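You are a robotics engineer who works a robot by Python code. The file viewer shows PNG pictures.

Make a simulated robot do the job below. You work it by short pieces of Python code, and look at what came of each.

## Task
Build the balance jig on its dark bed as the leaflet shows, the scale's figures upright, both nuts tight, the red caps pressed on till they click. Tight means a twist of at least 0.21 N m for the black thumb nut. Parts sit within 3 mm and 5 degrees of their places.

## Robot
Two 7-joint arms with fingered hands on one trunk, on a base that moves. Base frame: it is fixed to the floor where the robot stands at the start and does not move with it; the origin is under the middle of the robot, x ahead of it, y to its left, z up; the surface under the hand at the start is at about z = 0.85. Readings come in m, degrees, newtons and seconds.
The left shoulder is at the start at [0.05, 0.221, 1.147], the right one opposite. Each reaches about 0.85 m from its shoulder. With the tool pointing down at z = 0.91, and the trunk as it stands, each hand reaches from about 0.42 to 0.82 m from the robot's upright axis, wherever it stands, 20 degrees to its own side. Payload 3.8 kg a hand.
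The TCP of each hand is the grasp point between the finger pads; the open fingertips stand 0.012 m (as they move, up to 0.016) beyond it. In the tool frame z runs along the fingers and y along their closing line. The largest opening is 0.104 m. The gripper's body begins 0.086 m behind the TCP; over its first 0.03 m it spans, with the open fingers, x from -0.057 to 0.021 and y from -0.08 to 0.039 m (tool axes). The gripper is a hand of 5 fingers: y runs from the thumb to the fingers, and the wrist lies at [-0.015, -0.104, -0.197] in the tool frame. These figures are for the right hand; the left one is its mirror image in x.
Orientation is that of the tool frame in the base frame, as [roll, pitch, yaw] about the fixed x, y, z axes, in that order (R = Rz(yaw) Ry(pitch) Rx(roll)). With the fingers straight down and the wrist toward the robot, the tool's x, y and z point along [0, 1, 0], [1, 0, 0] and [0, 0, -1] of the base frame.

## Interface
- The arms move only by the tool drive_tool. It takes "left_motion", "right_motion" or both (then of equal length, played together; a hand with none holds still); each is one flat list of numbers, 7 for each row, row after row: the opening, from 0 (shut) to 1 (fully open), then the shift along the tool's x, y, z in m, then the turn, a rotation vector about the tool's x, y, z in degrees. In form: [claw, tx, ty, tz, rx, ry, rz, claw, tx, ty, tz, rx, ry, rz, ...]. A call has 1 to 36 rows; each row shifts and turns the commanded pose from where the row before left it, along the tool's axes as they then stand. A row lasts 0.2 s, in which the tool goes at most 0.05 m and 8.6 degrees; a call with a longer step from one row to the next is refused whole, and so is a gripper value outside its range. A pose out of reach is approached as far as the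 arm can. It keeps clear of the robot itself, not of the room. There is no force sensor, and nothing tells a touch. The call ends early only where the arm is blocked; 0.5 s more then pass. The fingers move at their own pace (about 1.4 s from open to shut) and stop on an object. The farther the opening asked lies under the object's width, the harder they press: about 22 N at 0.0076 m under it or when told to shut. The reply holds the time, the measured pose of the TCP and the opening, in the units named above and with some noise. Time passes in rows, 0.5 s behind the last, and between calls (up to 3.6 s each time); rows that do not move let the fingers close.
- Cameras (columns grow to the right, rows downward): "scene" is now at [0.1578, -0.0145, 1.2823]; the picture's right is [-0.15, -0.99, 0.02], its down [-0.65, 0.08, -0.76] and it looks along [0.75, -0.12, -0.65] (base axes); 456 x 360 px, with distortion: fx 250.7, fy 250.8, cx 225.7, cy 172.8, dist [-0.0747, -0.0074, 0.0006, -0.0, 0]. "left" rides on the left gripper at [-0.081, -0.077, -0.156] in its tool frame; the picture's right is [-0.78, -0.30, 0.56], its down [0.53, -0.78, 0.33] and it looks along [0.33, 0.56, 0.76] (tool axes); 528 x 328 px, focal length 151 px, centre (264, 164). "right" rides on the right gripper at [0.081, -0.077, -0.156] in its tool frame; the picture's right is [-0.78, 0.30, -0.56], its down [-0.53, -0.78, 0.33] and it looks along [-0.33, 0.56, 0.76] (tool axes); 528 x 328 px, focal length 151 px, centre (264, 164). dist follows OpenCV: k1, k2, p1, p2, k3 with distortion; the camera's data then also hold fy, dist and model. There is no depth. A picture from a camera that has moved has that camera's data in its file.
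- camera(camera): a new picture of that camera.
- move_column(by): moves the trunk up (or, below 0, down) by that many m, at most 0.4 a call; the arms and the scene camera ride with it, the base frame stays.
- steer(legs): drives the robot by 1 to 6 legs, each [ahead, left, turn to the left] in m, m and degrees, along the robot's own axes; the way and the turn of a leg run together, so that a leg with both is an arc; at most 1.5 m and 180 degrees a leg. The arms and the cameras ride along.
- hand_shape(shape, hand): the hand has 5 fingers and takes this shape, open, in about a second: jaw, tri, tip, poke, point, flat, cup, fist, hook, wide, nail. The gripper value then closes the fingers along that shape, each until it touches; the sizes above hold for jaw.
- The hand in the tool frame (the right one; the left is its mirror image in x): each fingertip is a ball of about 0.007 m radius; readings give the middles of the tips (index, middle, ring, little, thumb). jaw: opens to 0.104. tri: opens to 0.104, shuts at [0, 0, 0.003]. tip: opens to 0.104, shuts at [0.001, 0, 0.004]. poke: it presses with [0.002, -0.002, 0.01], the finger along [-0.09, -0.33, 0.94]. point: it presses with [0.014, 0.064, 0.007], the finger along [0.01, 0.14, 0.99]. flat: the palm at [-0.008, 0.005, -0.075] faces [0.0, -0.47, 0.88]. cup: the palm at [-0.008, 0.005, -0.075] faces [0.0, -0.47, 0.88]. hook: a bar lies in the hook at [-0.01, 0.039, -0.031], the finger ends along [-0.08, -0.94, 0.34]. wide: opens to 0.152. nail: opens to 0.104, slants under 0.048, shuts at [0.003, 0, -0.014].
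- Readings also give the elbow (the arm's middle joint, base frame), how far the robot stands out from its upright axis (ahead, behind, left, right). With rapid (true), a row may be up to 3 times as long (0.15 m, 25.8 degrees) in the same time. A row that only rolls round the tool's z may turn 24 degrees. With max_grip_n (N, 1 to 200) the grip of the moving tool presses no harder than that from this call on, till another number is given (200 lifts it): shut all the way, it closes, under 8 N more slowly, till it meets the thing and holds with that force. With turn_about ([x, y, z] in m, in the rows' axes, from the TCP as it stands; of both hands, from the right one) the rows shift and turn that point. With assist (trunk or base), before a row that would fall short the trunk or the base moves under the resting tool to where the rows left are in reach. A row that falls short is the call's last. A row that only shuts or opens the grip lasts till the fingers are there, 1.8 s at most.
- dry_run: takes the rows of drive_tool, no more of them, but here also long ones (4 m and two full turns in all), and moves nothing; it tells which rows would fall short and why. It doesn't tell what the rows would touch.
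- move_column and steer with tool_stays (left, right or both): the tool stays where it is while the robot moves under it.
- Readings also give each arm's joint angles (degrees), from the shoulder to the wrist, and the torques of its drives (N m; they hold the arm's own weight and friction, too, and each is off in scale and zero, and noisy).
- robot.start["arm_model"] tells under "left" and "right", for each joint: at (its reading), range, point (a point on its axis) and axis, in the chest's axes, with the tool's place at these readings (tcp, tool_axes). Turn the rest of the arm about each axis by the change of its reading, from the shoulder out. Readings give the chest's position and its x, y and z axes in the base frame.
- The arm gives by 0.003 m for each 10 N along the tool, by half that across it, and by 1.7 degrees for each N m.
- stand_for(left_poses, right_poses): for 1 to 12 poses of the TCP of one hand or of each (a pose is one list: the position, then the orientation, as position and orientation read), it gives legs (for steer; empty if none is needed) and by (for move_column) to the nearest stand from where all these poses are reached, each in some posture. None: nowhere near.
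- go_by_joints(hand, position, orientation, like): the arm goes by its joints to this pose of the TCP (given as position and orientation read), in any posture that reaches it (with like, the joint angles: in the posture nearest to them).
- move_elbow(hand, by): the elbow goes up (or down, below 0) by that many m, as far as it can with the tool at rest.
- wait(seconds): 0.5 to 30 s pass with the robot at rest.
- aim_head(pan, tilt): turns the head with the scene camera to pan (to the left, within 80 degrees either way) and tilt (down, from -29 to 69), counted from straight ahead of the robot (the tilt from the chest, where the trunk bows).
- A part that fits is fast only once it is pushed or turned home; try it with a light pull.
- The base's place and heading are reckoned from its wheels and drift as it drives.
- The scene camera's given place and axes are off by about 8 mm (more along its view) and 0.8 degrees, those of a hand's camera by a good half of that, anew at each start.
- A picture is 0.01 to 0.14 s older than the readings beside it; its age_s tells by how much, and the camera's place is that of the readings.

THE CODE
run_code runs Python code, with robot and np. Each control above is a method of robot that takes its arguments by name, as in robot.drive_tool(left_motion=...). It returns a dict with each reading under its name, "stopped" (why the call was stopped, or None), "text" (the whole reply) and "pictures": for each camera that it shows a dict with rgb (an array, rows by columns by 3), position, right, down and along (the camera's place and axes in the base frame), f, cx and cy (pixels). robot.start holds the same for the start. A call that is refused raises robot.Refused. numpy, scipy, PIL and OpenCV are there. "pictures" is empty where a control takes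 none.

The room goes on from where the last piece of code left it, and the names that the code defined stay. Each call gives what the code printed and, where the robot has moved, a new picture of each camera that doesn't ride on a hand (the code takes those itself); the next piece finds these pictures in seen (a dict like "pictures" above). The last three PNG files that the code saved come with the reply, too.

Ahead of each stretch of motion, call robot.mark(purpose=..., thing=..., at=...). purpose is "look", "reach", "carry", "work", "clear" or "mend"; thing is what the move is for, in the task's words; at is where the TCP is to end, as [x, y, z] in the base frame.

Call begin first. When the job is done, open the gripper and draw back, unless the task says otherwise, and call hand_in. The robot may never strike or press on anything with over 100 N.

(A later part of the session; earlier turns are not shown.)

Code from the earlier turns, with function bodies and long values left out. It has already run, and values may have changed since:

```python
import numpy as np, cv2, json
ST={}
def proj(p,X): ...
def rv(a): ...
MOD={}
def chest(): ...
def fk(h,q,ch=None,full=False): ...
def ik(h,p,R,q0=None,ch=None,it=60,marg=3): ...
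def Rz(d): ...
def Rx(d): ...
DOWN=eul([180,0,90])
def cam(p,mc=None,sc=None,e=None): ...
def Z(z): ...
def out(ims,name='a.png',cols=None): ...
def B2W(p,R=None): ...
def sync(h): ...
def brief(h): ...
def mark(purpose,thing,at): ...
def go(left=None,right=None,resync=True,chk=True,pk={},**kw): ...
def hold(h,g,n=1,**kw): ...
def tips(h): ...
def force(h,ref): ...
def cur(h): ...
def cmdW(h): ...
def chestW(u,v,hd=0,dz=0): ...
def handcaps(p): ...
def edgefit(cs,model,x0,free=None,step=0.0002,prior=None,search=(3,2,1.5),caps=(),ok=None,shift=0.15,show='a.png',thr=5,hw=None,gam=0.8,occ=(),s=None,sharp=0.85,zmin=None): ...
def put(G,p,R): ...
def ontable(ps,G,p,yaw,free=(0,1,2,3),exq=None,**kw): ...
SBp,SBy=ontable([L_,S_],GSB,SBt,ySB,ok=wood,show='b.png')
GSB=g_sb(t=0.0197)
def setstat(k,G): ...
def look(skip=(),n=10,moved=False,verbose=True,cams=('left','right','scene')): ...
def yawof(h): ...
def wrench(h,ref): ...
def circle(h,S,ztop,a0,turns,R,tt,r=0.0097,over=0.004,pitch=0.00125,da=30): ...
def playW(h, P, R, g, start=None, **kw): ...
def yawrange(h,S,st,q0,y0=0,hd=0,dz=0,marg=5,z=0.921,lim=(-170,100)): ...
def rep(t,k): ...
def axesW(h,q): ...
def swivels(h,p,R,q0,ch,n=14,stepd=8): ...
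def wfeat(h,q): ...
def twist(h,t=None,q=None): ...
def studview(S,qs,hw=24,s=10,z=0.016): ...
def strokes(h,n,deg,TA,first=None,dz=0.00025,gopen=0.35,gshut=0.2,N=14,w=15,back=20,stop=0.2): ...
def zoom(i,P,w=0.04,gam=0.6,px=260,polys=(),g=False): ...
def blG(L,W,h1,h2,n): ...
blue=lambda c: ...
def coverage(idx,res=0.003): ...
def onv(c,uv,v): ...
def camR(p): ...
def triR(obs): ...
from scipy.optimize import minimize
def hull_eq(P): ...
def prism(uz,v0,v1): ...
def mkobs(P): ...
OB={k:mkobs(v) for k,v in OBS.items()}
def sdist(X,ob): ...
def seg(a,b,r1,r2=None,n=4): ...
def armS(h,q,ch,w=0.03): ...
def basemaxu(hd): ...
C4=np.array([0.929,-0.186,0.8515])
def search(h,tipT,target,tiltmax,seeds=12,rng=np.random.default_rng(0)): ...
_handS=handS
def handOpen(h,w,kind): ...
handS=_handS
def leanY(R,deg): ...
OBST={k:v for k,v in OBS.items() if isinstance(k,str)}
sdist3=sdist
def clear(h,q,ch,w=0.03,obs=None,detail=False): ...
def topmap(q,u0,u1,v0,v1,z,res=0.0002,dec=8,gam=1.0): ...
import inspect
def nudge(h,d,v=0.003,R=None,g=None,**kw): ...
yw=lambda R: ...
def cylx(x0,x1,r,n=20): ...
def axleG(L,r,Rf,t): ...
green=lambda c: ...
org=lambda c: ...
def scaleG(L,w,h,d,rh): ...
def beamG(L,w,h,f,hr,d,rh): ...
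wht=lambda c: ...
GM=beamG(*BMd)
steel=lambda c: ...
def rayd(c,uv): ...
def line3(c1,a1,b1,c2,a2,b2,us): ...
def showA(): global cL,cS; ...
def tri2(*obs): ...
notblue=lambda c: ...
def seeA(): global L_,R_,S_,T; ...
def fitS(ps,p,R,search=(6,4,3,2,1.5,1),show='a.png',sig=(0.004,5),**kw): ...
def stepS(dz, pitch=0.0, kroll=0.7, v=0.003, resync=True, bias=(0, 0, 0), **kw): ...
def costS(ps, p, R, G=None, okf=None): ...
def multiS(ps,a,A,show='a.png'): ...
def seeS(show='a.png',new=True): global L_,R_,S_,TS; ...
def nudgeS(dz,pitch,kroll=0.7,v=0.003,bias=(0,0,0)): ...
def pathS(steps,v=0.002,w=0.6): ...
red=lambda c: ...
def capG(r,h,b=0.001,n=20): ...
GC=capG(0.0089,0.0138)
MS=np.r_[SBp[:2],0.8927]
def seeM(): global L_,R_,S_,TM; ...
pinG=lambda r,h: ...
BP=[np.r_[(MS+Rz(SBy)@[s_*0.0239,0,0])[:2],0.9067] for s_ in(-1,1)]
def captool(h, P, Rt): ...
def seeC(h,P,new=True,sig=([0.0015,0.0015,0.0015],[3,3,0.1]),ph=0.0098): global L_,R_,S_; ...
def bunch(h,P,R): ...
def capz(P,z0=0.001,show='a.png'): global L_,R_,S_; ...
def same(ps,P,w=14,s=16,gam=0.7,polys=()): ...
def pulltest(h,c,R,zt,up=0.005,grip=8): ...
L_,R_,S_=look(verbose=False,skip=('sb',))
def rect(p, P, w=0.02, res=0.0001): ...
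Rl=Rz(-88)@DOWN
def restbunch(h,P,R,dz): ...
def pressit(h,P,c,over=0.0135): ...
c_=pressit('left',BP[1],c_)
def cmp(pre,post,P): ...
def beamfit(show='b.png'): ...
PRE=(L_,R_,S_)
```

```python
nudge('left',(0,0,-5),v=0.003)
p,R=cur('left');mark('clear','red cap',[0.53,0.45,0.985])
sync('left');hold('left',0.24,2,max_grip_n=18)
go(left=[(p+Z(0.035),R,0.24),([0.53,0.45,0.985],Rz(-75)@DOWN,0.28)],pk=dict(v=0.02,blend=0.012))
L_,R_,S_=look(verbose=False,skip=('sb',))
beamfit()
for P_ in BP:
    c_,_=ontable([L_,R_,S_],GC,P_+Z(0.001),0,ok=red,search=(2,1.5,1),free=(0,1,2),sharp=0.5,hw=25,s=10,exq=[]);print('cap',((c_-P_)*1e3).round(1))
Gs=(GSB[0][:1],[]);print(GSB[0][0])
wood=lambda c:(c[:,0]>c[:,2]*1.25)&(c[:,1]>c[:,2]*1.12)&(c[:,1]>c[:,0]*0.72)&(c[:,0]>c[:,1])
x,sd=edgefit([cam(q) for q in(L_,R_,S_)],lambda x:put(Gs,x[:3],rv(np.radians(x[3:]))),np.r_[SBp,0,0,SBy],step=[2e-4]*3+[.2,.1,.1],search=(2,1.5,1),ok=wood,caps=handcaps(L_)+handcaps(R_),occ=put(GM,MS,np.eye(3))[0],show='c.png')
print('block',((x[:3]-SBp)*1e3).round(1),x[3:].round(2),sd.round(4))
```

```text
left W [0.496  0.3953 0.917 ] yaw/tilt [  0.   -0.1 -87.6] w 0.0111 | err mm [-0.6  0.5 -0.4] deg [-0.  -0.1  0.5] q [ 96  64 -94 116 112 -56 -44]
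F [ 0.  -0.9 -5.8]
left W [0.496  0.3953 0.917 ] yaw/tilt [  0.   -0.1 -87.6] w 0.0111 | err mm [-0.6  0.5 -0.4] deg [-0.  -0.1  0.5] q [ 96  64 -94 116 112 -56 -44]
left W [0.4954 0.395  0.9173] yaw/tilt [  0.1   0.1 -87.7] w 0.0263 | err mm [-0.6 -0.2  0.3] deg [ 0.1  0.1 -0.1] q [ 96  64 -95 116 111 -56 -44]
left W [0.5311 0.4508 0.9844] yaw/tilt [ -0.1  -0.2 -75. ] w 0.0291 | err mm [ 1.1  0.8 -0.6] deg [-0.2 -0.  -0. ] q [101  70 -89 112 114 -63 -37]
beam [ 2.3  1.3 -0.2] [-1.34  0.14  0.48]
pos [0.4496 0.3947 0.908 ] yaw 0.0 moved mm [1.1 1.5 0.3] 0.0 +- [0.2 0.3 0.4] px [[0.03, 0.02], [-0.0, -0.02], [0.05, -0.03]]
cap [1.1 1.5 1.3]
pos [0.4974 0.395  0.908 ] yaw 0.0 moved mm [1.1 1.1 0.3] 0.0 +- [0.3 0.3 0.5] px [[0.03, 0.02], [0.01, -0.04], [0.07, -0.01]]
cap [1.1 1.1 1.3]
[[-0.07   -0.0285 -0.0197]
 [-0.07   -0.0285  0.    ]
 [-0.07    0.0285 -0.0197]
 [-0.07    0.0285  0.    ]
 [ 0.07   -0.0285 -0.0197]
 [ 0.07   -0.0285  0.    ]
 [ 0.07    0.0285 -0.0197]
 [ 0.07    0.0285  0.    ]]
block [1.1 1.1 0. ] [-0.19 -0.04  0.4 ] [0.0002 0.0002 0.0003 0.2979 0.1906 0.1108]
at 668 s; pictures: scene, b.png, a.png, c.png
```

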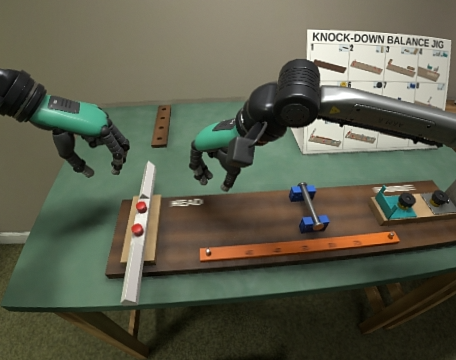

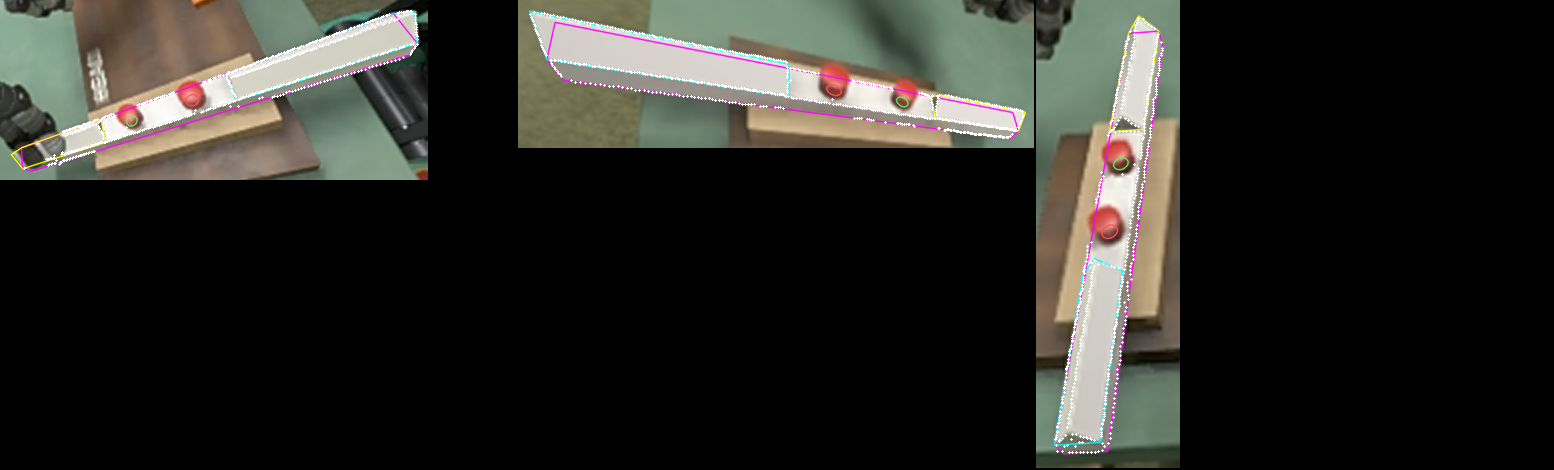

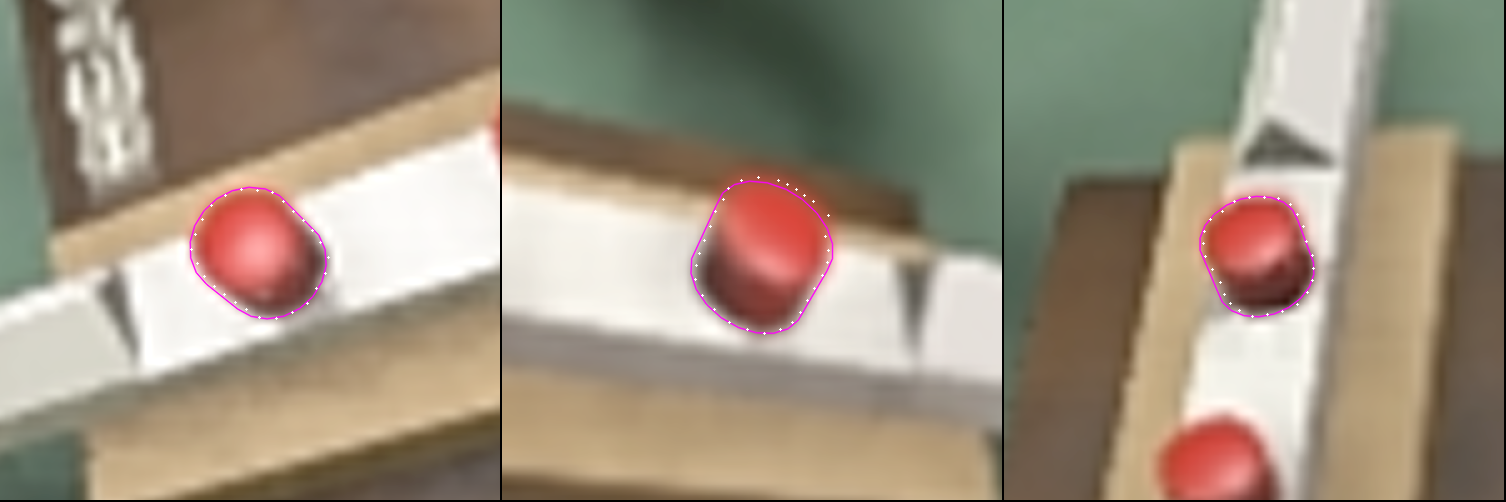

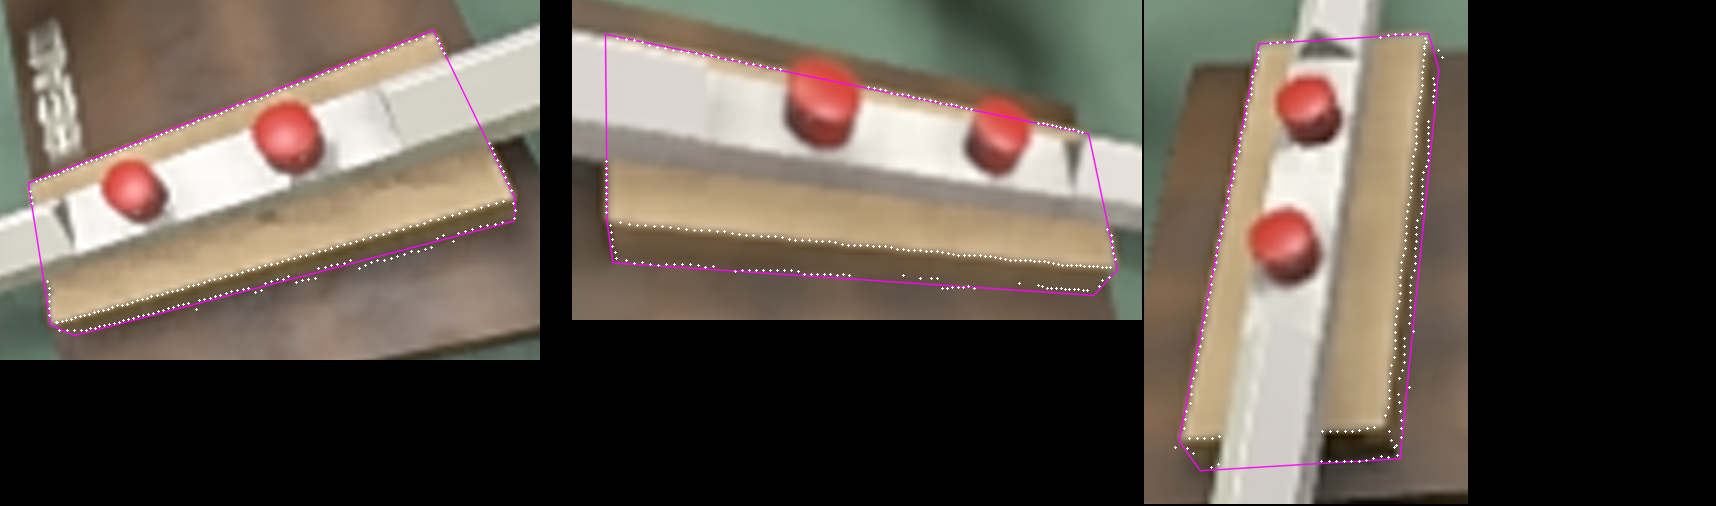

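```python
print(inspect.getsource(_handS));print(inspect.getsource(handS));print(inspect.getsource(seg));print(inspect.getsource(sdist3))
for k,o in OB.items(): print(k,o if not hasattr(o,'shape') else o.shape)
print({k:np.array(v).round(3).tolist() for k,v in OBST.items()} if isinstance(OBST,dict) else OBST)
print(C4)
```

```text
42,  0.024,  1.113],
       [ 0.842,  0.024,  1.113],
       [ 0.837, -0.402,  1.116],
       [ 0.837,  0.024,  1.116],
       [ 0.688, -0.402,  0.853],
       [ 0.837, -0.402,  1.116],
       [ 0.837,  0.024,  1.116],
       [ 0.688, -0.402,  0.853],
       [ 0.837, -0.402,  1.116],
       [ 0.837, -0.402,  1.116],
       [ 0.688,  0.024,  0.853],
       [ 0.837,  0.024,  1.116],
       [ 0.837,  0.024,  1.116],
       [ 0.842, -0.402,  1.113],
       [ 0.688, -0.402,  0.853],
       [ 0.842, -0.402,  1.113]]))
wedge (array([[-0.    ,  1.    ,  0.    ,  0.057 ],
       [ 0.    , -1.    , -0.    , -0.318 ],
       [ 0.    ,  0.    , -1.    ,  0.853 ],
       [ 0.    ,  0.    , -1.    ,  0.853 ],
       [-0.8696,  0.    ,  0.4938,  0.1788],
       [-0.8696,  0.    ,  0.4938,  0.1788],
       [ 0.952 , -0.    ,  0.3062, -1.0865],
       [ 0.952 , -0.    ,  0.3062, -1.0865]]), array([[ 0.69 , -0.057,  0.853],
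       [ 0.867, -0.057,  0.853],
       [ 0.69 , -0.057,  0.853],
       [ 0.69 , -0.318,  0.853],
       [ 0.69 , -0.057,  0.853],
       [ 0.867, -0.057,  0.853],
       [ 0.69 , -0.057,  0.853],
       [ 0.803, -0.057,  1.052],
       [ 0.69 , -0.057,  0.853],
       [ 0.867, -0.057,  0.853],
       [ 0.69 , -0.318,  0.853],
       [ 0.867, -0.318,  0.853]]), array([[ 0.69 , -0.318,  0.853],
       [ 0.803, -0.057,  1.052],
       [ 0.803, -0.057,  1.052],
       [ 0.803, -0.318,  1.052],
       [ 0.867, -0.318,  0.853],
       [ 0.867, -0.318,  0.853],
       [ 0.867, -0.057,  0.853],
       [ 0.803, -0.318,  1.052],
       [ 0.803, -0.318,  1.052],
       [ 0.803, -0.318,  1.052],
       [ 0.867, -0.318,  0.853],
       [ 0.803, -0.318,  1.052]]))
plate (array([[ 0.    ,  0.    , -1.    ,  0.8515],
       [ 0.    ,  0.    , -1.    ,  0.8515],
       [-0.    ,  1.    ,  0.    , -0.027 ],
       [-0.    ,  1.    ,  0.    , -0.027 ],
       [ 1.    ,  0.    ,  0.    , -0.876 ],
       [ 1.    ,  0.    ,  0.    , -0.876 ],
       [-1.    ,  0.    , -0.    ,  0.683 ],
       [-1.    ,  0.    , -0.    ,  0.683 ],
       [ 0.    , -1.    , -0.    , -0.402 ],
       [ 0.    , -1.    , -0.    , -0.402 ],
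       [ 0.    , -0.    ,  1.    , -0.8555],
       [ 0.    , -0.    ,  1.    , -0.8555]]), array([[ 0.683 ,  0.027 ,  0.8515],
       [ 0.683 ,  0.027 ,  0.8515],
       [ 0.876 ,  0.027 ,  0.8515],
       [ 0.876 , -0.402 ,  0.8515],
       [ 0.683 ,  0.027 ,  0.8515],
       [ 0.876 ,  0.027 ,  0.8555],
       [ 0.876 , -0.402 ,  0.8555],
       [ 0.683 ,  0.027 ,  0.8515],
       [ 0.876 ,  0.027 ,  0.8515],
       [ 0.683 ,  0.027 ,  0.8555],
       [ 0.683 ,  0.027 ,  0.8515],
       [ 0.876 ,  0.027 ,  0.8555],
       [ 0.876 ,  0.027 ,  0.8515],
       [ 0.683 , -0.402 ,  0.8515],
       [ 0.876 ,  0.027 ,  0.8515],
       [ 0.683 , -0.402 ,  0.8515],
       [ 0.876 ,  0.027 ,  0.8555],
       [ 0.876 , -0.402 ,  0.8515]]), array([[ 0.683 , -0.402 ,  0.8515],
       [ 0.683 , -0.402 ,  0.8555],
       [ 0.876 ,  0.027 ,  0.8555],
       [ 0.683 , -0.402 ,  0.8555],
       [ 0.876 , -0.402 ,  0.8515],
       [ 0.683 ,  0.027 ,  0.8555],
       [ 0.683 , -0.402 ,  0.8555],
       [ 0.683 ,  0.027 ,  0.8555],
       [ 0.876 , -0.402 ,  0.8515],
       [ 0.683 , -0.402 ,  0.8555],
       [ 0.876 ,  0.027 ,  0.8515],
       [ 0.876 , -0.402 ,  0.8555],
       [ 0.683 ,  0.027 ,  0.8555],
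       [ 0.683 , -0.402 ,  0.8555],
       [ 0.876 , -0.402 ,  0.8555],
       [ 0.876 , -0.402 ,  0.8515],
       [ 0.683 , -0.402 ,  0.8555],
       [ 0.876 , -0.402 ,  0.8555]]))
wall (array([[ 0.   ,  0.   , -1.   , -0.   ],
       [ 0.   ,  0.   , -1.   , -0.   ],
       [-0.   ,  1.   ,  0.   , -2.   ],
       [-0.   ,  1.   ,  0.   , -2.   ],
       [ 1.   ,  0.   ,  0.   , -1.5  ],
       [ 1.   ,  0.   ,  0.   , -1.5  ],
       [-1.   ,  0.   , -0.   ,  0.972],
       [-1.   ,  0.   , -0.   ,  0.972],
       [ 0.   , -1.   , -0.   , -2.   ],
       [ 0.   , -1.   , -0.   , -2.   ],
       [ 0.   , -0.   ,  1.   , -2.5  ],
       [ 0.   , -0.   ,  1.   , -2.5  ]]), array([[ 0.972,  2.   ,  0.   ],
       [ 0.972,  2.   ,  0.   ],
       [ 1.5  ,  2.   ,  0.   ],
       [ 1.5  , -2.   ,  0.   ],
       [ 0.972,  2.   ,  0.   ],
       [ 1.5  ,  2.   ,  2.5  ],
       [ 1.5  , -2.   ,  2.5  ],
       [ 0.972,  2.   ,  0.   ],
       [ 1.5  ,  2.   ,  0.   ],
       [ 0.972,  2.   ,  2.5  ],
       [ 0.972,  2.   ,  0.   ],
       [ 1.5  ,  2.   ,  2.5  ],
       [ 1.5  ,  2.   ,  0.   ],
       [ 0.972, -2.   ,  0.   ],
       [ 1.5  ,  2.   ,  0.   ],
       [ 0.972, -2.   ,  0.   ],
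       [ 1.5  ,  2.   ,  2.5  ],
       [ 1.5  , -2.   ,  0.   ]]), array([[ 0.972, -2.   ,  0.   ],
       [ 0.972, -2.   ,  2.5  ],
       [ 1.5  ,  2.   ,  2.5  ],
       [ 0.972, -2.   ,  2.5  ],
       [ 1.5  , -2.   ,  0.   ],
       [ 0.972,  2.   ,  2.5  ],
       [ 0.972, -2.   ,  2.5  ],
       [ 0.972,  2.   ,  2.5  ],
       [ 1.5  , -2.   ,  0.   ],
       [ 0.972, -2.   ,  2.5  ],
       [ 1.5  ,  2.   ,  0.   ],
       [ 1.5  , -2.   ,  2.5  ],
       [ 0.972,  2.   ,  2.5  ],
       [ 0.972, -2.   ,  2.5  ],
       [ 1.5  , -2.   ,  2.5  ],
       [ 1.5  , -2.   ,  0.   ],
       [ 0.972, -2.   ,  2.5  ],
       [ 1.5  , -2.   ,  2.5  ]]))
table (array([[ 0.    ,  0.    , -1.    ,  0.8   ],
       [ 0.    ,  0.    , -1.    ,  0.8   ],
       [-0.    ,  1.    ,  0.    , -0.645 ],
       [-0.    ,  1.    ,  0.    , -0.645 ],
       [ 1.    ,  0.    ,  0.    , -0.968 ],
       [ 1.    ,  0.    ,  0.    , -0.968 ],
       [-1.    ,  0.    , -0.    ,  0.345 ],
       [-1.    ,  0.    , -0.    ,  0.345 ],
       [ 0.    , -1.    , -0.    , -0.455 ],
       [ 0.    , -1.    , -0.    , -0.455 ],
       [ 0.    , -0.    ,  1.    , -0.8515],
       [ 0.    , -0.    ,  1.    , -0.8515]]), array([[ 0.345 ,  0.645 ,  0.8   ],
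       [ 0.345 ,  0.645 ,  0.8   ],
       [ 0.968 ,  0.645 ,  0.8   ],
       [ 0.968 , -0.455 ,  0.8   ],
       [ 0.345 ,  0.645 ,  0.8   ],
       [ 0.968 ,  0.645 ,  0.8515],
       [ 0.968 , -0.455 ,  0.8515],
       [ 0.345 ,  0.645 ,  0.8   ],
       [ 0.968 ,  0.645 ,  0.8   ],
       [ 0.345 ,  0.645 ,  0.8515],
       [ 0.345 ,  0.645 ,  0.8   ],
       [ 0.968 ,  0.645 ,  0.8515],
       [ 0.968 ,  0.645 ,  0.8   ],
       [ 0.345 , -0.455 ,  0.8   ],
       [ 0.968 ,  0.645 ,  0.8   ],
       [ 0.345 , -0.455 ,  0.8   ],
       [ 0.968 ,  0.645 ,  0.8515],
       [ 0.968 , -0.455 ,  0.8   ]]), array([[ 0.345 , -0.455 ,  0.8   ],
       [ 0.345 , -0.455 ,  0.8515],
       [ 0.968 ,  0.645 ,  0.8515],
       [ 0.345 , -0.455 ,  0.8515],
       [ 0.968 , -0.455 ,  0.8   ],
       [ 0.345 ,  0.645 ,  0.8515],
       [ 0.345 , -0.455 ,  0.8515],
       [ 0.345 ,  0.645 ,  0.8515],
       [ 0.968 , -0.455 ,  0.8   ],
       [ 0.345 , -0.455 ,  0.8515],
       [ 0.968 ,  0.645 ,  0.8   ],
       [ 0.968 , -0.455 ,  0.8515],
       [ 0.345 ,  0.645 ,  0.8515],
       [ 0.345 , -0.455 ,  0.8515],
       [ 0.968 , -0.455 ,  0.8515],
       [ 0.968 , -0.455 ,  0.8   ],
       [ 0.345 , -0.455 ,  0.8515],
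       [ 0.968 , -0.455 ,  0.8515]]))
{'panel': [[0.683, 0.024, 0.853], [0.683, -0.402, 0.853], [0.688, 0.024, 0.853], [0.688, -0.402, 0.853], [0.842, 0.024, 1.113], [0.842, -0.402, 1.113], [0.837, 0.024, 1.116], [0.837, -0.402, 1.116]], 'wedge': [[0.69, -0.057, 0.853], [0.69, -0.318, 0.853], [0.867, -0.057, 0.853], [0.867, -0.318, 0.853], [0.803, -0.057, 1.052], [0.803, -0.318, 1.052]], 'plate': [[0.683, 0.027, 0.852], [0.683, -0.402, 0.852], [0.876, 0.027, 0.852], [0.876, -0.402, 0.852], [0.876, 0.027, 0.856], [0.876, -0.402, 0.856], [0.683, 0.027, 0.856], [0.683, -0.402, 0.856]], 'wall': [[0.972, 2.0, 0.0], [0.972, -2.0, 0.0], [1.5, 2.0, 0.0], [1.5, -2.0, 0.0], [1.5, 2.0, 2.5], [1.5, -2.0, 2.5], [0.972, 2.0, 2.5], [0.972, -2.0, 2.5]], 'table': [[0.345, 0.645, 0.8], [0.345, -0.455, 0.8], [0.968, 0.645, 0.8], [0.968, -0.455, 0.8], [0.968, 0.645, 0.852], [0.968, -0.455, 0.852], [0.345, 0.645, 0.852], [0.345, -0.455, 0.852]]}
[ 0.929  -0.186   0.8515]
at 668 s; pictures: none, as the robot has not moved
```

```python
MN=np.array([0.47235,0.3934,0.8927])
Rm_=Rz(-89.6)@DOWN;pm_=np.array([0.4742,0.3946,0.9053])
mark('mend','white beam',pm_)
go(left=[(pm_+Z(0.04),Rm_,0.36),(pm_+Z(0.012),Rm_,0.36),(pm_,Rm_,0.34)],pk=dict(v=0.016,blend=0.008))
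hold('left',0.15,2,max_grip_n=14)
L_,R_,S_=look(verbose=False,skip=('sb',))
x=beamfit('a.png');print(((x[:3]-MN)*1e3).round(1));brief('left')
```

```text
left W [0.4748 0.3932 0.9057] yaw/tilt [  0.2   0.4 -89.6] w 0.0351 | err mm [ 0.6 -1.4  0.4] deg [ 0.4  0.1 -0. ] q [ 93  66 -94 120 109 -56 -44]
left W [0.4748 0.3933 0.9059] yaw/tilt [  0.3   0.3 -89.6] w 0.0192 | err mm [ 0.6 -1.3  0.6] deg [ 0.4  0.  -0. ] q [ 94  66 -94 120 109 -56 -44]
beam [2.4 1.3 0.3] [-0.22  0.09 -0.17]
[2.5 1.4 0.3]
left W [0.4745 0.3942 0.9059] yaw/tilt [  0.4   0.3 -89.7] w 0.0192 | err mm [ 0.6 -1.3  0.6] deg [ 0.4  0.  -0. ] q [ 94  66 -94 120 109 -56 -44]
at 672 s; pictures: scene, a.png
```

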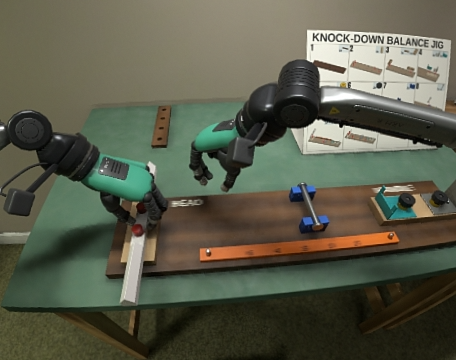

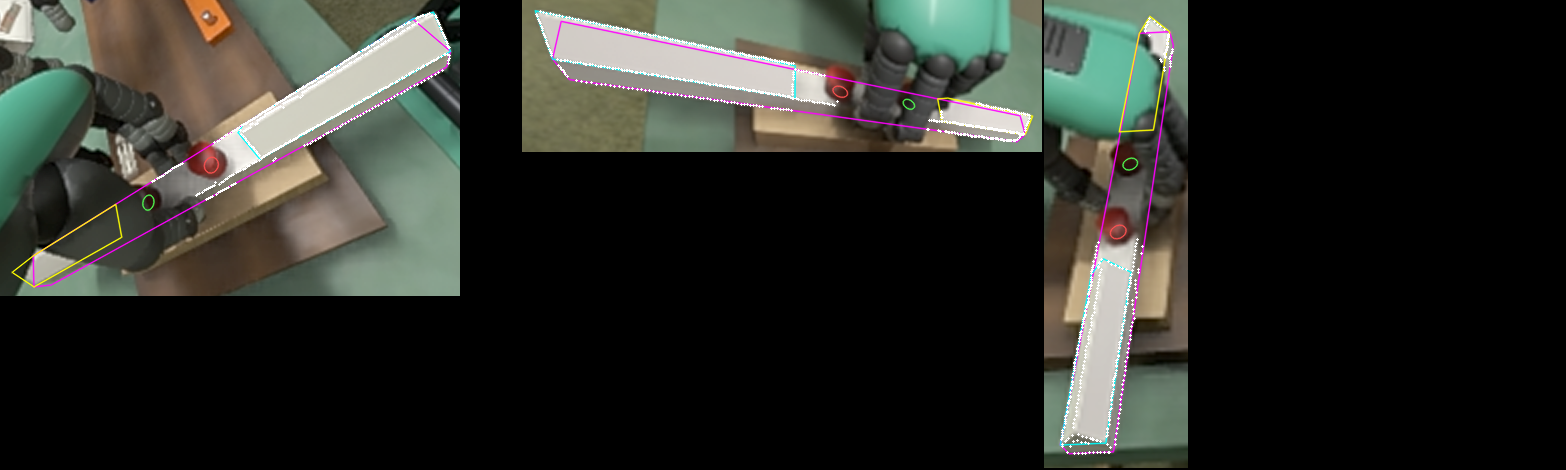

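```python
nudge('left',(-2.9,-1.0,0),v=0.001,R=Rz(0.4))
L_,R_,S_=look(verbose=False,skip=('sb',))
x=beamfit('a.png');print(((x[:3]-MN)*1e3).round(1))
def blockfit(show=None):
    x,sd=edgefit([cam(q) for q in(L_,R_,S_)],lambda x:put(Gs,x[:3],rv(np.radians(x[3:]))),np.r_[SBp,0,0,SBy],step=[2e-4]*3+[.2,.1,.1],search=(2,1.5,1),ok=wood,caps=handcaps(L_)+handcaps(R_),occ=put(GM,MS,np.eye(3))[0],show=show)
    print('block',((x[:3]-MN)*1e3).round(1),x[3:].round(2));return x
xb=blockfit()
```

```text
left W [0.4721 0.3935 0.9059] yaw/tilt [  0.3   0.2 -89.2] w 0.0195 | err mm [ 1.1 -1.   0.6] deg [ 0.3 -0.   0.1] q [ 95  66 -96 120 109 -54 -43]
F [ 0.4 -0.3 -3.6]
left W [0.4721 0.3935 0.9059] yaw/tilt [  0.3   0.2 -89.2] w 0.0195 | err mm [ 1.1 -1.   0.6] deg [ 0.3 -0.   0.1] q [ 95  66 -96 120 109 -54 -43]
beam [-0.4  0.9  0.2] [-0.29  0.12 -0.45]
[-0.4  1.   0.2]
block [-0.8  0.5 -0. ] [-0.73  0.3   0.2 ]
at 673 s; pictures: scene, a.png
```

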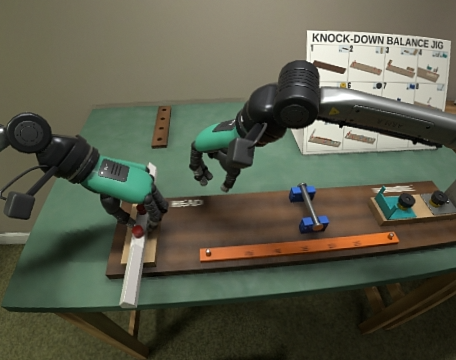

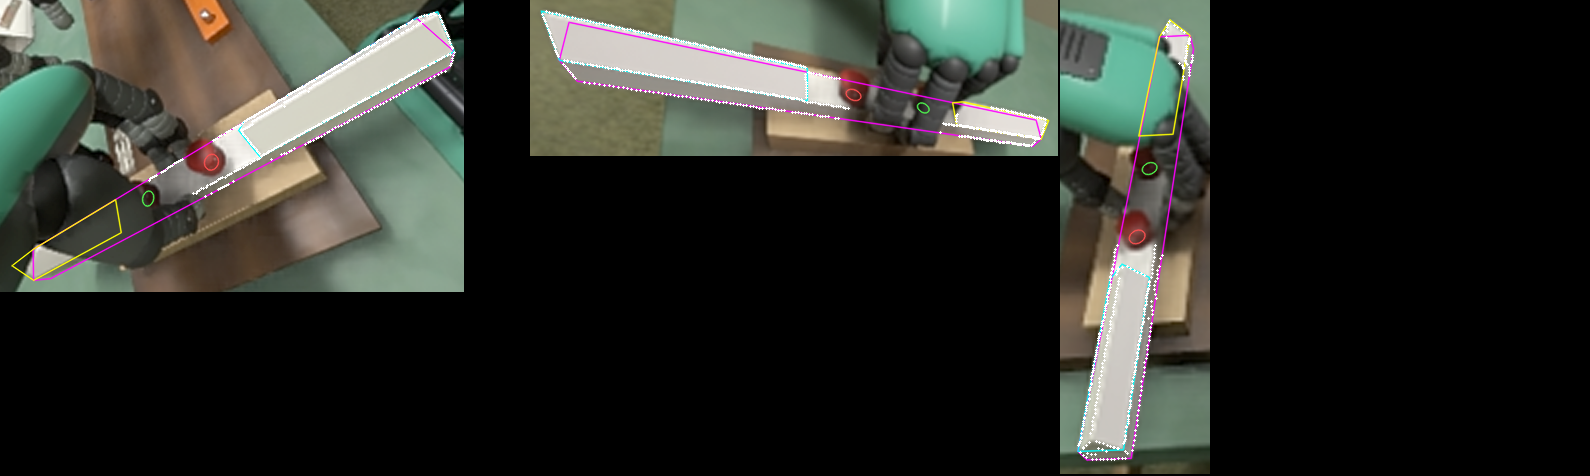

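```python
p,R=cur('left');mark('clear','white beam',[0.53,0.44,0.99])
sync('left');hold('left',0.34,2)
go(left=[(p+Z(0.045),R,0.34),([0.53,0.44,0.99],Rz(-65)@DOWN,0.34)],pk=dict(v=0.02,blend=0.012))
L_,R_,S_=look(verbose=False,skip=('sb',))
x=beamfit(None);print(((x[:3]-MN)*1e3).round(1));xb=blockfit()
SBp=xb[:3].copy();SBp[2]=0.8927;SBy=xb[5];setstat('sb',put(Gs,SBp,Rz(SBy)));MSseen=x
C3=np.array([0.8931,0.0587,0.8515])
for st in ((0.165,0.28),(0.165,0.31),(0.178,0.24)):
  for yaw in (-15,-25,-35):
   for lean in (0,10):
    R=Rz(yaw)@DOWN@Rx(-lean);q,e=ik('right',np.r_[C3[:2],0.8627],R,[85,29,-88,88,-129,59,-129],chestW(*st),marg=4,it=80)
    print(st,yaw,lean,q.round(),round(e*1e3,1),clear('right',q,chestW(*st),detail=True),(R@[0,-0.104,-0.197]).round(3))
```

```text
left W [0.4713 0.3936 0.9055] yaw/tilt [  0.3   0.3 -89.1] w 0.036 | err mm [-0.3 -0.  -0.2] deg [ 0.  0. -0.] q [ 95  66 -96 121 109 -54 -43]
left W [0.5294 0.4406 0.9888] yaw/tilt [ -0.3   0.3 -65.2] w 0.036 | err mm [-0.6  0.6 -1.2] deg [-0.1  0.4 -0.2] q [102  71 -89 116 107 -59 -22]
beam [-0.8  1.  -0.9] [-1.89  0.02 -0.55]
[-0.7  1.1 -0.9]
block [-0.8  0.9 -0.4] [-0.29  0.12  0.21]
(0.165, 0.28) -15 0 [  87.   27.  -85.   54. -126.   58. -129.] 0.0 {'panel': (-4, 68), 'wedge': (74, 57), 'plate': (35, 10), 'wall': (33, 6), 'table': (11, 0)} [-0.1    0.027  0.197]
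(0.165, 0.28) -15 10 [  85.   33.  -86.   66. -141.   55. -115.] 0.1 {'panel': (11, 61), 'wedge': (71, 56), 'plate': (34, 10), 'wall': (39, 6), 'table': (10, 10)} [-0.132  0.035  0.176]
(0.165, 0.28) -25 0 [  87.   24.  -85.   52. -130.   64. -118.] 0.1 {'panel': (14, 68), 'wedge': (72, 55), 'plate': (40, 10), 'wall': (34, 6), 'table': (11, 0)} [-0.094  0.044  0.197]
(0.165, 0.28) -25 10 [  85.   29.  -86.   63. -144.   63. -106.] 0.0 {'panel': (29, 61), 'wedge': (71, 55), 'plate': (39, 10), 'wall': (40, 6), 'table': (10, 10)} [-0.124  0.058  0.176]
(0.165, 0.28) -35 0 [  87.   20.  -85.   47. -133.   69. -110.] 0.0 {'panel': (31, 68), 'wedge': (68, 55), 'plate': (38, 0), 'wall': (36, 6), 'table': (11, 0)} [-0.085  0.06   0.197]
(0.165, 0.28) -35 10 [  85.   24.  -86.   58. -146.   70.  -99.] 0.2 {'panel': (44, 60), 'wedge': (71, 55), 'plate': (39, 0), 'wall': (42, 6), 'table': (10, 10)} [-0.112  0.078  0.176]
(0.165, 0.31) -15 0 [  87.   30.  -84.   54. -125.   57. -132.] 0.0 {'panel': (-4, 68), 'wedge': (74, 57), 'plate': (35, 10), 'wall': (33, 6), 'table': (11, 0)} [-0.1    0.027  0.197]
(0.165, 0.31) -15 10 [  85.   36.  -86.   66. -139.   53. -118.] 0.0 {'panel': (11, 61), 'wedge': (71, 56), 'plate': (34, 10), 'wall': (39, 6), 'table': (10, 10)} [-0.132  0.035  0.176]
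(0.165, 0.31) -25 0 [  87.   27.  -84.   52. -129.   62. -121.] 0.1 {'panel': (13, 68), 'wedge': (72, 55), 'plate': (40, 10), 'wall': (34, 6), 'table': (11, 0)} [-0.094  0.044  0.197]
(0.165, 0.31) -25 10 [  85.   32.  -86.   64. -143.   61. -108.] 0.0 {'panel': (29, 61), 'wedge': (71, 55), 'plate': (39, 10), 'wall': (40, 6), 'table': (10, 10)} [-0.124  0.058  0.176]
(0.165, 0.31) -35 0 [  87.   24.  -84.   48. -132.   68. -112.] 0.0 {'panel': (30, 68), 'wedge': (68, 55), 'plate': (38, 0), 'wall': (36, 6), 'table': (11, 0)} [-0.085  0.06   0.197]
(0.165, 0.31) -35 10 [  85.   28.  -86.   59. -145.   68. -101.] 0.1 {'panel': (44, 60), 'wedge': (71, 55), 'plate': (39, 0), 'wall': (41, 6), 'table': (10, 10)} [-0.112  0.078  0.176]
(0.178, 0.24) -15 0 [  87.   26.  -85.   59. -129.   62. -123.] 0.1 {'panel': (-3, 68), 'wedge': (74, 57), 'plate': (35, 10), 'wall': (33, 6), 'table': (11, 0)} [-0.1    0.027  0.197]
(0.178, 0.24) -15 10 [  85.   31.  -87.   70. -143.   60. -110.] 0.1 {'panel': (11, 61), 'wedge': (71, 56), 'plate': (34, 10), 'wall': (39, 6), 'table': (10, 10)} [-0.132  0.035  0.176]
(0.178, 0.24) -25 0 [  87.   23.  -85.   56. -133.   67. -113.] 0.0 {'panel': (15, 68), 'wedge': (72, 55), 'plate': (40, 10), 'wall': (34, 6), 'table': (11, 0)} [-0.094  0.044  0.197]
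(0.178, 0.24) -25 10 [  85.   26.  -87.   67. -146.   67. -102.] 0.0 {'panel': (29, 61), 'wedge': (71, 55), 'plate': (39, 10), 'wall': (40, 6), 'table': (10, 10)} [-0.124  0.058  0.176]
(0.178, 0.24) -35 0 [  87.   19.  -85.   52. -135.   73. -105.] 0.2 {'panel': (32, 68), 'wedge': (68, 55), 'plate': (38, 0), 'wall': (36, 6), 'table': (11, 0)} [-0.085  0.06   0.197]
(0.178, 0.24) -35 10 [  85.   21.  -87.   61. -147.   74.  -95.] 0.0 {'panel': (44, 60), 'wedge': (71, 55), 'plate': (39, 0), 'wall': (41, 6), 'table': (10, 10)} [-0.112  0.078  0.176]
at 677 s; pictures: scene
```

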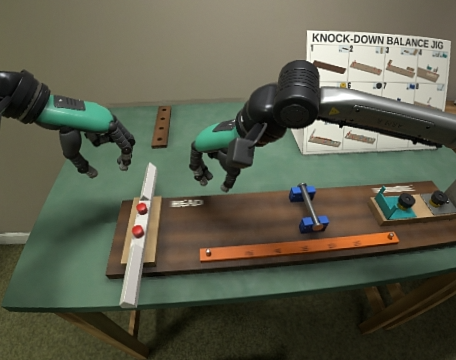

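```python
import time
BODY=_handS('right',0.03)[-23:]
def curled(xs):
    L=[]
    for x,dz in xs: L+=[seg([x,-0.004,-0.047+dz],[x,0.012,-0.036+dz],0.0085,n=3),seg([x,0.012,-0.036+dz],[x,0.028,-0.045+dz],0.009,n=3),seg([x,0.028,-0.045+dz],[x,0.024,-0.08],0.0095,0.012,n=3)]
    return L
def shapeS(kind):
    if kind in('wide','tri'): return handOpen('left',0.03,kind)
    tuck=[seg([0.0,-0.018,-0.04],[0.003,-0.037,-0.06],0.009,0.012),seg([0.003,-0.035,-0.065],[0.0,-0.028,-0.09],0.016,0.02)]
    c3=curled(((-0.009,0),(-0.025,-0.005),(-0.039,-0.011)))
    if kind=='point': L=[seg([0.014,0.062,-0.008],[0.013,0.056,-0.045],0.008,0.0095),seg([0.013,0.056,-0.045],[0.012,0.025,-0.078],0.0095,0.011)]+tuck+c3
    if kind=='poke': L=[seg([0.003,0.004,-0.006],[0.006,0.03,-0.04],0.008,0.0095),seg([0.006,0.03,-0.04],[0.012,0.025,-0.078],0.0095,0.011)]+tuck+c3
    S=np.vstack(L+[BODY]);S[:,0]*=-1;return S
def armS2(S,q,ch):
    pp,RR,P,axs=fk('left',q,ch,True);X=np.c_[pp+S[:,:3]@RR.T,S[:,3]];wr=P[5];el=P[3]
    A=[seg(wr-axs[5]*0.022,wr+axs[5]*0.022,0.036,n=3),seg(wr,el,0.028,0.036,n=14),seg(el-axs[3]*0.02,el+axs[3]*0.02,0.056,n=2),seg(el,P[1],0.045,0.055,n=6)]
    return np.vstack([X]+A),pp,RR,P
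def clear2(S,q,ch,detail=False):
    X,pp,RR,P=armS2(S,q,ch);D={k:sdist3(X[:,:3],o)-X[:,3] for k,o in OB.items()}
    return {k:(round(d.min()*1e3),int(d.argmin())) for k,d in D.items()} if detail else D
def search2(S,tipT,target,ylim=(-90,90),seeds=6,hdr=(-95,0),vr=(-0.05,0.22),dzr=(-0.03,0.2),seed=0,show=2,j4=25,xlim=90):
    rng=np.random.default_rng(seed);m=MOD['left'];lo=m['rng'][:,0]+8;hi=m['rng'][:,1]-8;lo[3]=j4;res=[];sc=np.r_[[50]*7,50,0.2,0.2,0.02];tipT=np.array(tipT,float)
    ch_=lambda x:chestW(basemaxu(x[7]),x[8],x[7],x[9])
    def eq(y): x=y*sc;pp,RR,_,_=fk('left',x[:7],ch_(x),True);return (pp+RR@tipT-target)*20
    def ineq(y):
        x=y*sc;D=clear2(S,x[:7],ch_(x));pp,RR,_,_=fk('left',x[:7],ch_(x),True);t=D.pop('table');D.pop('plate')
        return np.r_[(np.concatenate(list(D.values()))-x[10])*20,(t-0.004)*20,np.sin(np.radians(ylim[1]))-RR[2,1],RR[2,1]-np.sin(np.radians(ylim[0])),np.sin(np.radians(xlim))-RR[2,0],np.sin(np.radians(xlim))+RR[2,0]]
    b=list(zip(np.r_[lo,hdr[0],vr[0],dzr[0],-0.2]/sc,np.r_[hi,hdr[1],vr[1],dzr[1],0.04]/sc))
    for s_ in range(seeds):
        x0=np.r_[rng.uniform(lo,hi)*0.2+0.8*np.array([80,100,-90,60,100,-60,-40]),rng.uniform(*hdr),rng.uniform(0.05,0.2),0,0]
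        r=minimize(lambda y:-y[10],x0/sc,method='SLSQP',bounds=b,constraints=[dict(type='eq',fun=eq),dict(type='ineq',fun=ineq)],options=dict(maxiter=50))
        if np.abs(eq(r.x)).max()<0.02 and ineq(r.x).min()>-0.02: res.append(r.x*sc)
    res.sort(key=lambda x:-x[10])
    for x in res[:show]:
        X,pp,RR,P=armS2(S,x[:7],ch_(x))
        print(' clr %.0f'%(x[10]*1e3),x[:7].round(),'hd',round(x[7]),'base',round(basemaxu(x[7]),3),x[8].round(2),'dz',x[9].round(2),'x',RR[:,0].round(2),'y',RR[:,1].round(2),'z',RR[:,2].round(2),'wr',P[5].round(3),'el',P[3].round(2),clear2(S,x[:7],ch_(x),True),len(S))
    return res
t0=time.time();tg=np.array([0.929,-0.186-0.021,0.861])
print('wide mid-ring');r1=search2(shapeS('wide'),[0.0195,0.083,-0.015],tg,seeds=3);print(time.time()-t0)
print('point');r2=search2(shapeS('point'),[-0.014,0.063,0.0],tg,seeds=3);print(time.time()-t0)
```

```text
wide mid-ring
1.928391933441162
point
 clr 18 [ 34.  49.  11.  64.  68. -66.  65.] hd -71 base 0.164 0.22 dz -0.03 x [-0.36  0.59 -0.72] y [ 0.8  -0.2  -0.57] z [-0.48 -0.78 -0.4 ] wr [ 0.881 -0.002  1.014] el [0.64 0.21 0.96] {'panel': (18, 72), 'wedge': (18, 34), 'plate': (13, 37), 'wall': (18, 3), 'table': (4, 40)} 66
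 clr -32 [  94.   41. -116.   51.   72.  -19.   49.] hd -52 base 0.14 0.2 dz 0.02 x [ 0.66  0.74 -0.09] y [ 0.74 -0.63  0.23] z [ 0.12 -0.22 -0.97] wr [ 0.801 -0.036  1.01 ] el [0.62 0.21 1.14] {'panel': (-29, 68), 'wedge': (-32, 64), 'plate': (15, 8), 'wall': (31, 40), 'table': (9, 0)} 66
5.102235317230225
at 677 s; pictures: none, as the robot has not moved
```

```python
def search3(S,tipT,target,n=20,seed=0,**kw):
    # seeds from the hand's attitude rather than from joint angles
    rng=np.random.default_rng(seed);m=MOD['left'];j4=kw.get('j4',25);lo=m['rng'][:,0]+8;hi=m['rng'][:,1]-8;lo[3]=j4;res=[];sc=np.r_[[50]*7,50,0.2,0.2,0.02];tipT=np.array(tipT,float)
    hdr=kw.get('hdr',(-95,-30));vr=kw.get('vr',(-0.05,0.24));dzr=kw.get('dzr',(-0.03,0.15));ylim=kw.get('ylim',(-90,90));xl=kw.get('xlim',90)
    ch_=lambda x:chestW(basemaxu(x[7]),x[8],x[7],x[9])
    def eq(y): x=y*sc;pp,RR,_,_=fk('left',x[:7],ch_(x),True);return (pp+RR@tipT-target)*20
    def ineq(y):
        x=y*sc;X,pp,RR,P=armS2(S,x[:7],ch_(x));D=[sdist3(X[:,:3],OB[k])-X[:,3] for k in('panel','wedge')]+[0.972-X[:,0]-X[:,3]];t=X[:,2]-X[:,3]-np.where(X[:,0]-X[:,3]<0.876,0.8555,0.8515)
        return np.r_[(np.concatenate(D)-x[10])*20,(t-np.where(np.linalg.norm(X[:,:3]-target,axis=1)<0.035,0.001,0.008))*20,np.sin(np.radians(ylim[1]))-RR[2,1],RR[2,1]-np.sin(np.radians(ylim[0])),np.sin(np.radians(xl))-RR[2,0],np.sin(np.radians(xl))+RR[2,0]]
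    b=list(zip(np.r_[lo,hdr[0],vr[0],dzr[0],-0.2]/sc,np.r_[hi,hdr[1],vr[1],dzr[1],0.04]/sc))
    for s_ in range(n):
        x0=np.r_[rng.uniform(lo,hi)*0.5+0.5*np.array([60,80,-40,60,60,-60,0]),rng.uniform(max(hdr[0],-90),min(hdr[1],-50)),rng.uniform(0.1,vr[1]),0,0]
        R=rv(np.radians([rng.uniform(-45,0),rng.uniform(-40,40),0]))@Rz(rng.uniform(-110,-30))@DOWN
        x0[:7]=np.clip(ik('left',target-R@tipT,R,x0[:7],ch_(x0),marg=8,it=40)[0],lo,hi)
        r=minimize(lambda y:-y[10],x0/sc,method='SLSQP',bounds=b,constraints=[dict(type='eq',fun=eq),dict(type='ineq',fun=ineq)],options=dict(maxiter=60))
        if np.abs(eq(r.x)).max()<0.02 and ineq(r.x).min()>-0.02: res.append(r.x*sc)
    res.sort(key=lambda x:-x[10]);last=None;k=0
    for x in res:
        X,pp,RR,P=armS2(S,x[:7],ch_(x))
        if last is not None and min(np.linalg.norm(RR-l) for l in last)<0.25: continue
        last=(last or [])+[RR];k+=1
        print(' clr %.0f'%(x[10]*1e3),x[:7].round(),'hd',round(x[7]),'base',round(basemaxu(x[7]),3),x[8].round(2),'dz',x[9].round(2),'x',RR[:,0].round(2),'y',RR[:,1].round(2),'z',RR[:,2].round(2),'wr',P[5].round(3),'el',P[3].round(2),clear2(S,x[:7],ch_(x),True),len(S))
        if k>=kw.get('show',3): break
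    return res
t0=time.time()
print('point');r2=search3(shapeS('point'),[-0.014,0.063,0.0],tg,n=14);print(time.time()-t0)
print('wide');r1=search3(shapeS('wide'),[0.0195,0.083,-0.015],tg,n=10);print(time.time()-t0)
print('tip pinch');r3=search3(_handS('left',0.03),[0,0,0.003],np.array([0.929,-0.186,0.8615]),n=14,ylim=(-25,25));print(time.time()-t0)
```

```text
point
 clr 21 [ -0.  51.  39.  81.  65. -47. -93.] hd -83 base 0.188 0.23 dz -0.03 x [ 0.48 -0.3   0.82] y [-0.45 -0.89 -0.07] z [ 0.75 -0.34 -0.56] wr [0.869 0.    1.007] el [0.65 0.24 0.94] {'panel': (21, 72), 'wedge': (21, 43), 'plate': (22, 61), 'wall': (21, 37), 'table': (6, 0)} 66
 clr 7 [ 104.   99. -135.   72.  -12.   13.  164.] hd -90 base 0.206 0.24 dz 0.08 x [ 0.35  0.69 -0.63] y [ 0.85 -0.53 -0.1 ] z [-0.4  -0.5  -0.77] wr [ 0.877 -0.     1.011] el [0.72 0.21 1.21] {'panel': (7, 72), 'wedge': (11, 11), 'plate': (27, 8), 'wall': (7, 53), 'table': (8, 0)} 66
 clr -15 [  6.  43.  43.  66.  81. -63. -37.] hd -74 base 0.169 0.1 dz 0.02 x [ 0.84  0.39 -0.37] y [ 0.5  -0.82  0.28] z [-0.19 -0.42 -0.89] wr [0.907 0.025 0.978] el [0.61 0.16 0.97] {'panel': (22, 61), 'wedge': (-15, 61), 'plate': (23, 10), 'wall': (-15, 53), 'table': (8, 28)} 66
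16.0156192779541
wide
 clr 7 [  1.  48.  48.  69.  62. -73. -67.] hd -87 base 0.199 0.2 dz 0.04 x [ 0.95 -0.18  0.24] y [-0.18 -0.98 -0.03] z [ 0.24 -0.02 -0.97] wr [ 0.915 -0.019  1.042] el [0.65 0.18 1.  ] {'panel': (7, 75), 'wedge': (7, 62), 'plate': (18, 2), 'wall': (7, 67), 'table': (1, 0)} 67
 clr 4 [  95.   67. -139.   44.  148.  -47.  -98.] hd -63 base 0.151 -0.05 dz 0.15 x [ 0.9  -0.39  0.17] y [-0.3  -0.86 -0.41] z [ 0.3   0.32 -0.9 ] wr [ 0.925 -0.101  1.1  ] el [0.66 0.01 1.27] {'panel': (4, 62), 'wedge': (4, 62), 'plate': (17, 2), 'wall': (4, 36), 'table': (1, 0)} 67
 clr -34 [ 51.  10.  36.  73. -13. -84. -36.] hd -65 base 0.154 0.15 dz 0.02 x [0.83 0.51 0.22] y [ 0.55 -0.82 -0.17] z [ 0.09  0.26 -0.96] wr [ 0.806 -0.103  1.068] el [0.53 0.04 0.97] {'panel': (-34, 68), 'wedge': (-34, 37), 'plate': (24, 3), 'wall': (14, 29), 'table': (1, 0)} 67
22.98403573036194
tip pinch
 clr 21 [  73.   51.  -67.   27.  154.  -50. -126.] hd -63 base 0.151 0.2 dz -0.01 x [ 0.81 -0.19  0.55] y [-0.46 -0.8   0.39] z [ 0.37 -0.57 -0.74] wr [0.915 0.008 0.977] el [0.64 0.18 1.05] {'panel': (25, 76), 'wedge': (21, 63), 'plate': (24, 63), 'wall': (21, 68), 'table': (1, 10)} 68
 clr -4 [ 101.   88. -119.   78.   32.  -18.  130.] hd -80 base 0.181 0.24 dz -0.01 x [ 0.11  0.68 -0.72] y [ 0.99 -0.12  0.04] z [-0.05 -0.72 -0.69] wr [ 0.838 -0.019  0.985] el [0.7  0.25 1.12] {'panel': (-4, 74), 'wedge': (-4, 62), 'plate': (20, 10), 'wall': (-4, 55), 'table': (8, 39)} 68
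 clr -7 [-11.  77.  -4.  49. 156. -41. -93.] hd -88 base 0.201 0.19 dz 0.1 x [ 0.99 -0.08  0.09] y [-0.1  -0.96  0.24] z [ 0.07 -0.25 -0.97] wr [ 0.941 -0.036  1.031] el [0.71 0.15 1.17] {'panel': (-7, 77), 'wedge': (-7, 63), 'plate': (46, 0), 'wall': (-7, 55), 'table': (9, 10)} 68
31.501171350479126
at 677 s; pictures: none, as the robot has not moved
```

```python
def drawS(p,X,s=3,gam=0.6,crop=None):
    c=cam(p);im=cv2.resize((255*(p['rgb']/255.)**gam).astype(np.uint8),None,fx=s,fy=s,interpolation=cv2.INTER_CUBIC);M=np.zeros(im.shape[:2],np.uint8)
    rng=np.random.default_rng(0);D=rng.normal(size=(120,3));D/=np.linalg.norm(D,axis=1)[:,None]
    for x in X:
        if (x[:3]-c['position'])@c['along']<x[3]+0.02: continue
        uv=(proj(c,x[:3]+D*x[3])+.5)*s-.5
        if np.abs(uv).max()<5000: cv2.fillConvexPoly(M,cv2.convexHull(uv.astype(np.int32)),255)
    cs,_=cv2.findContours(M,cv2.RETR_LIST,cv2.CHAIN_APPROX_NONE);cv2.drawContours(im,cs,-1,(255,0,255),1);return im
def chestNow():
    p=np.array(ST['chest position'] if 'chest position' in ST else ST['chest']['position']);return p
print([k for k in ST])
```

```text
['stopped', 'time', 'left_position', 'left_orientation', 'left_width', 'left_shape', 'left_fingertips', 'left_joint angles', 'left_joint torques', 'left_elbow', 'right_position', 'right_orientation', 'right_width', 'right_shape', 'right_fingertips', 'right_joint angles', 'right_joint torques', 'right_elbow', 'trunk travel left (down, up)', 'robot x, y, heading', 'stands out', 'chest position', 'chest axes', 'head pan, tilt', "left joints allow a turn about the tool's z of"]
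at 677 s; pictures: none, as the robot has not moved
```

```python
def chW():
    cp,cR=chest();return B2W(cp,cR)
print(chW()[0],chestW(0.0804,0.2673)[0],ST['trunk travel left (down, up)'])
S_tip=_handS('left',0.034)
X,pp,RR,P=armS2(S_tip,ST['left_joint angles'],chW());print(pp,cur('left')[0])
X[:,:3]+=cur('left')[0]-pp
out([drawS(S_,X,s=3)[200:800,:700],drawS(R_,X,s=3)[:,:1000]],'a.png')
for tl in (8,12,16):
    print('tilt',tl);r3=search3(_handS('left',0.03),[0,0,0.003],np.array([0.929,-0.186,0.8595+0.022*np.sin(np.radians(tl))]),n=10,ylim=(-5,tl),show=2,j4=30)
```

```text
[0.089  0.272  1.1582] [0.0914 0.2668 1.1504] [-0.23, 0.227]
[0.5314 0.4433 0.99  ] [0.5309 0.4405 0.9892]
tilt 8
 clr 16 [  96.   99. -115.   66.  -13.   33.   53.] hd -90 base 0.206 0.24 dz 0.02 x [ 0.71 -0.4   0.58] y [-0.57 -0.81  0.14] z [ 0.41 -0.43 -0.81] wr [ 0.917 -0.022  1.018] el [0.72 0.21 1.15] {'panel': (16, 75), 'wedge': (16, 9), 'plate': (28, 3), 'wall': (16, 70), 'table': (11, 10)} 68
 clr 2 [-14.  91. -34.  55.   1.  38.  61.] hd -90 base 0.206 0.12 dz 0.15 x [ 0.87 -0.43  0.24] y [-0.42 -0.9  -0.09] z [ 0.26 -0.03 -0.97] wr [ 0.934 -0.093  1.069] el [0.72 0.05 1.27] {'panel': (2, 75), 'wedge': (2, 63), 'plate': (31, 2), 'wall': (2, 68), 'table': (11, 0)} 68
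tilt 12
 clr 18 [ -20.   70.   14.   56.  153.  -36. -130.] hd -90 base 0.205 0.24 dz 0.09 x [ 0.74 -0.34  0.58] y [-0.54 -0.82  0.21] z [ 0.4  -0.47 -0.79] wr [ 0.917 -0.013  1.009] el [0.7  0.2  1.14] {'panel': (19, 76), 'wedge': (18, 9), 'plate': (31, 2), 'wall': (18, 68), 'table': (10, 10)} 68
 clr 2 [-51.  92.   3.  54.   2.  38.  60.] hd -90 base 0.206 0.12 dz 0.15 x [ 0.87 -0.43  0.25] y [-0.43 -0.9  -0.09] z [ 0.26 -0.03 -0.96] wr [ 0.934 -0.092  1.07 ] el [0.72 0.05 1.27] {'panel': (2, 75), 'wedge': (2, 63), 'plate': (32, 2), 'wall': (2, 68), 'table': (12, 0)} 68
tilt 16
 clr 20 [ -17.   60.   24.   51.  143.  -42. -130.] hd -92 base 0.2 0.23 dz 0.11 x [ 0.77 -0.29  0.58] y [-0.51 -0.81  0.28] z [ 0.39 -0.51 -0.77] wr [ 0.916 -0.004  1.   ] el [0.68 0.19 1.12] {'panel': (20, 76), 'wedge': (20, 63), 'plate': (34, 2), 'wall': (20, 68), 'table': (9, 10)} 68
 clr -3 [  97.   58. -118.   58.   45.  -10.  125.] hd -64 base 0.152 0.24 dz -0.03 x [ 0.13  0.64 -0.76] y [ 0.99 -0.11  0.07] z [-0.04 -0.76 -0.64] wr [ 0.836 -0.012  0.976] el [0.66 0.24 1.1 ] {'panel': (-3, 74), 'wedge': (-3, 61), 'plate': (21, 10), 'wall': (-3, 55), 'table': (8, 39)} 68
at 677 s; pictures: none, as the robot has not moved
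```

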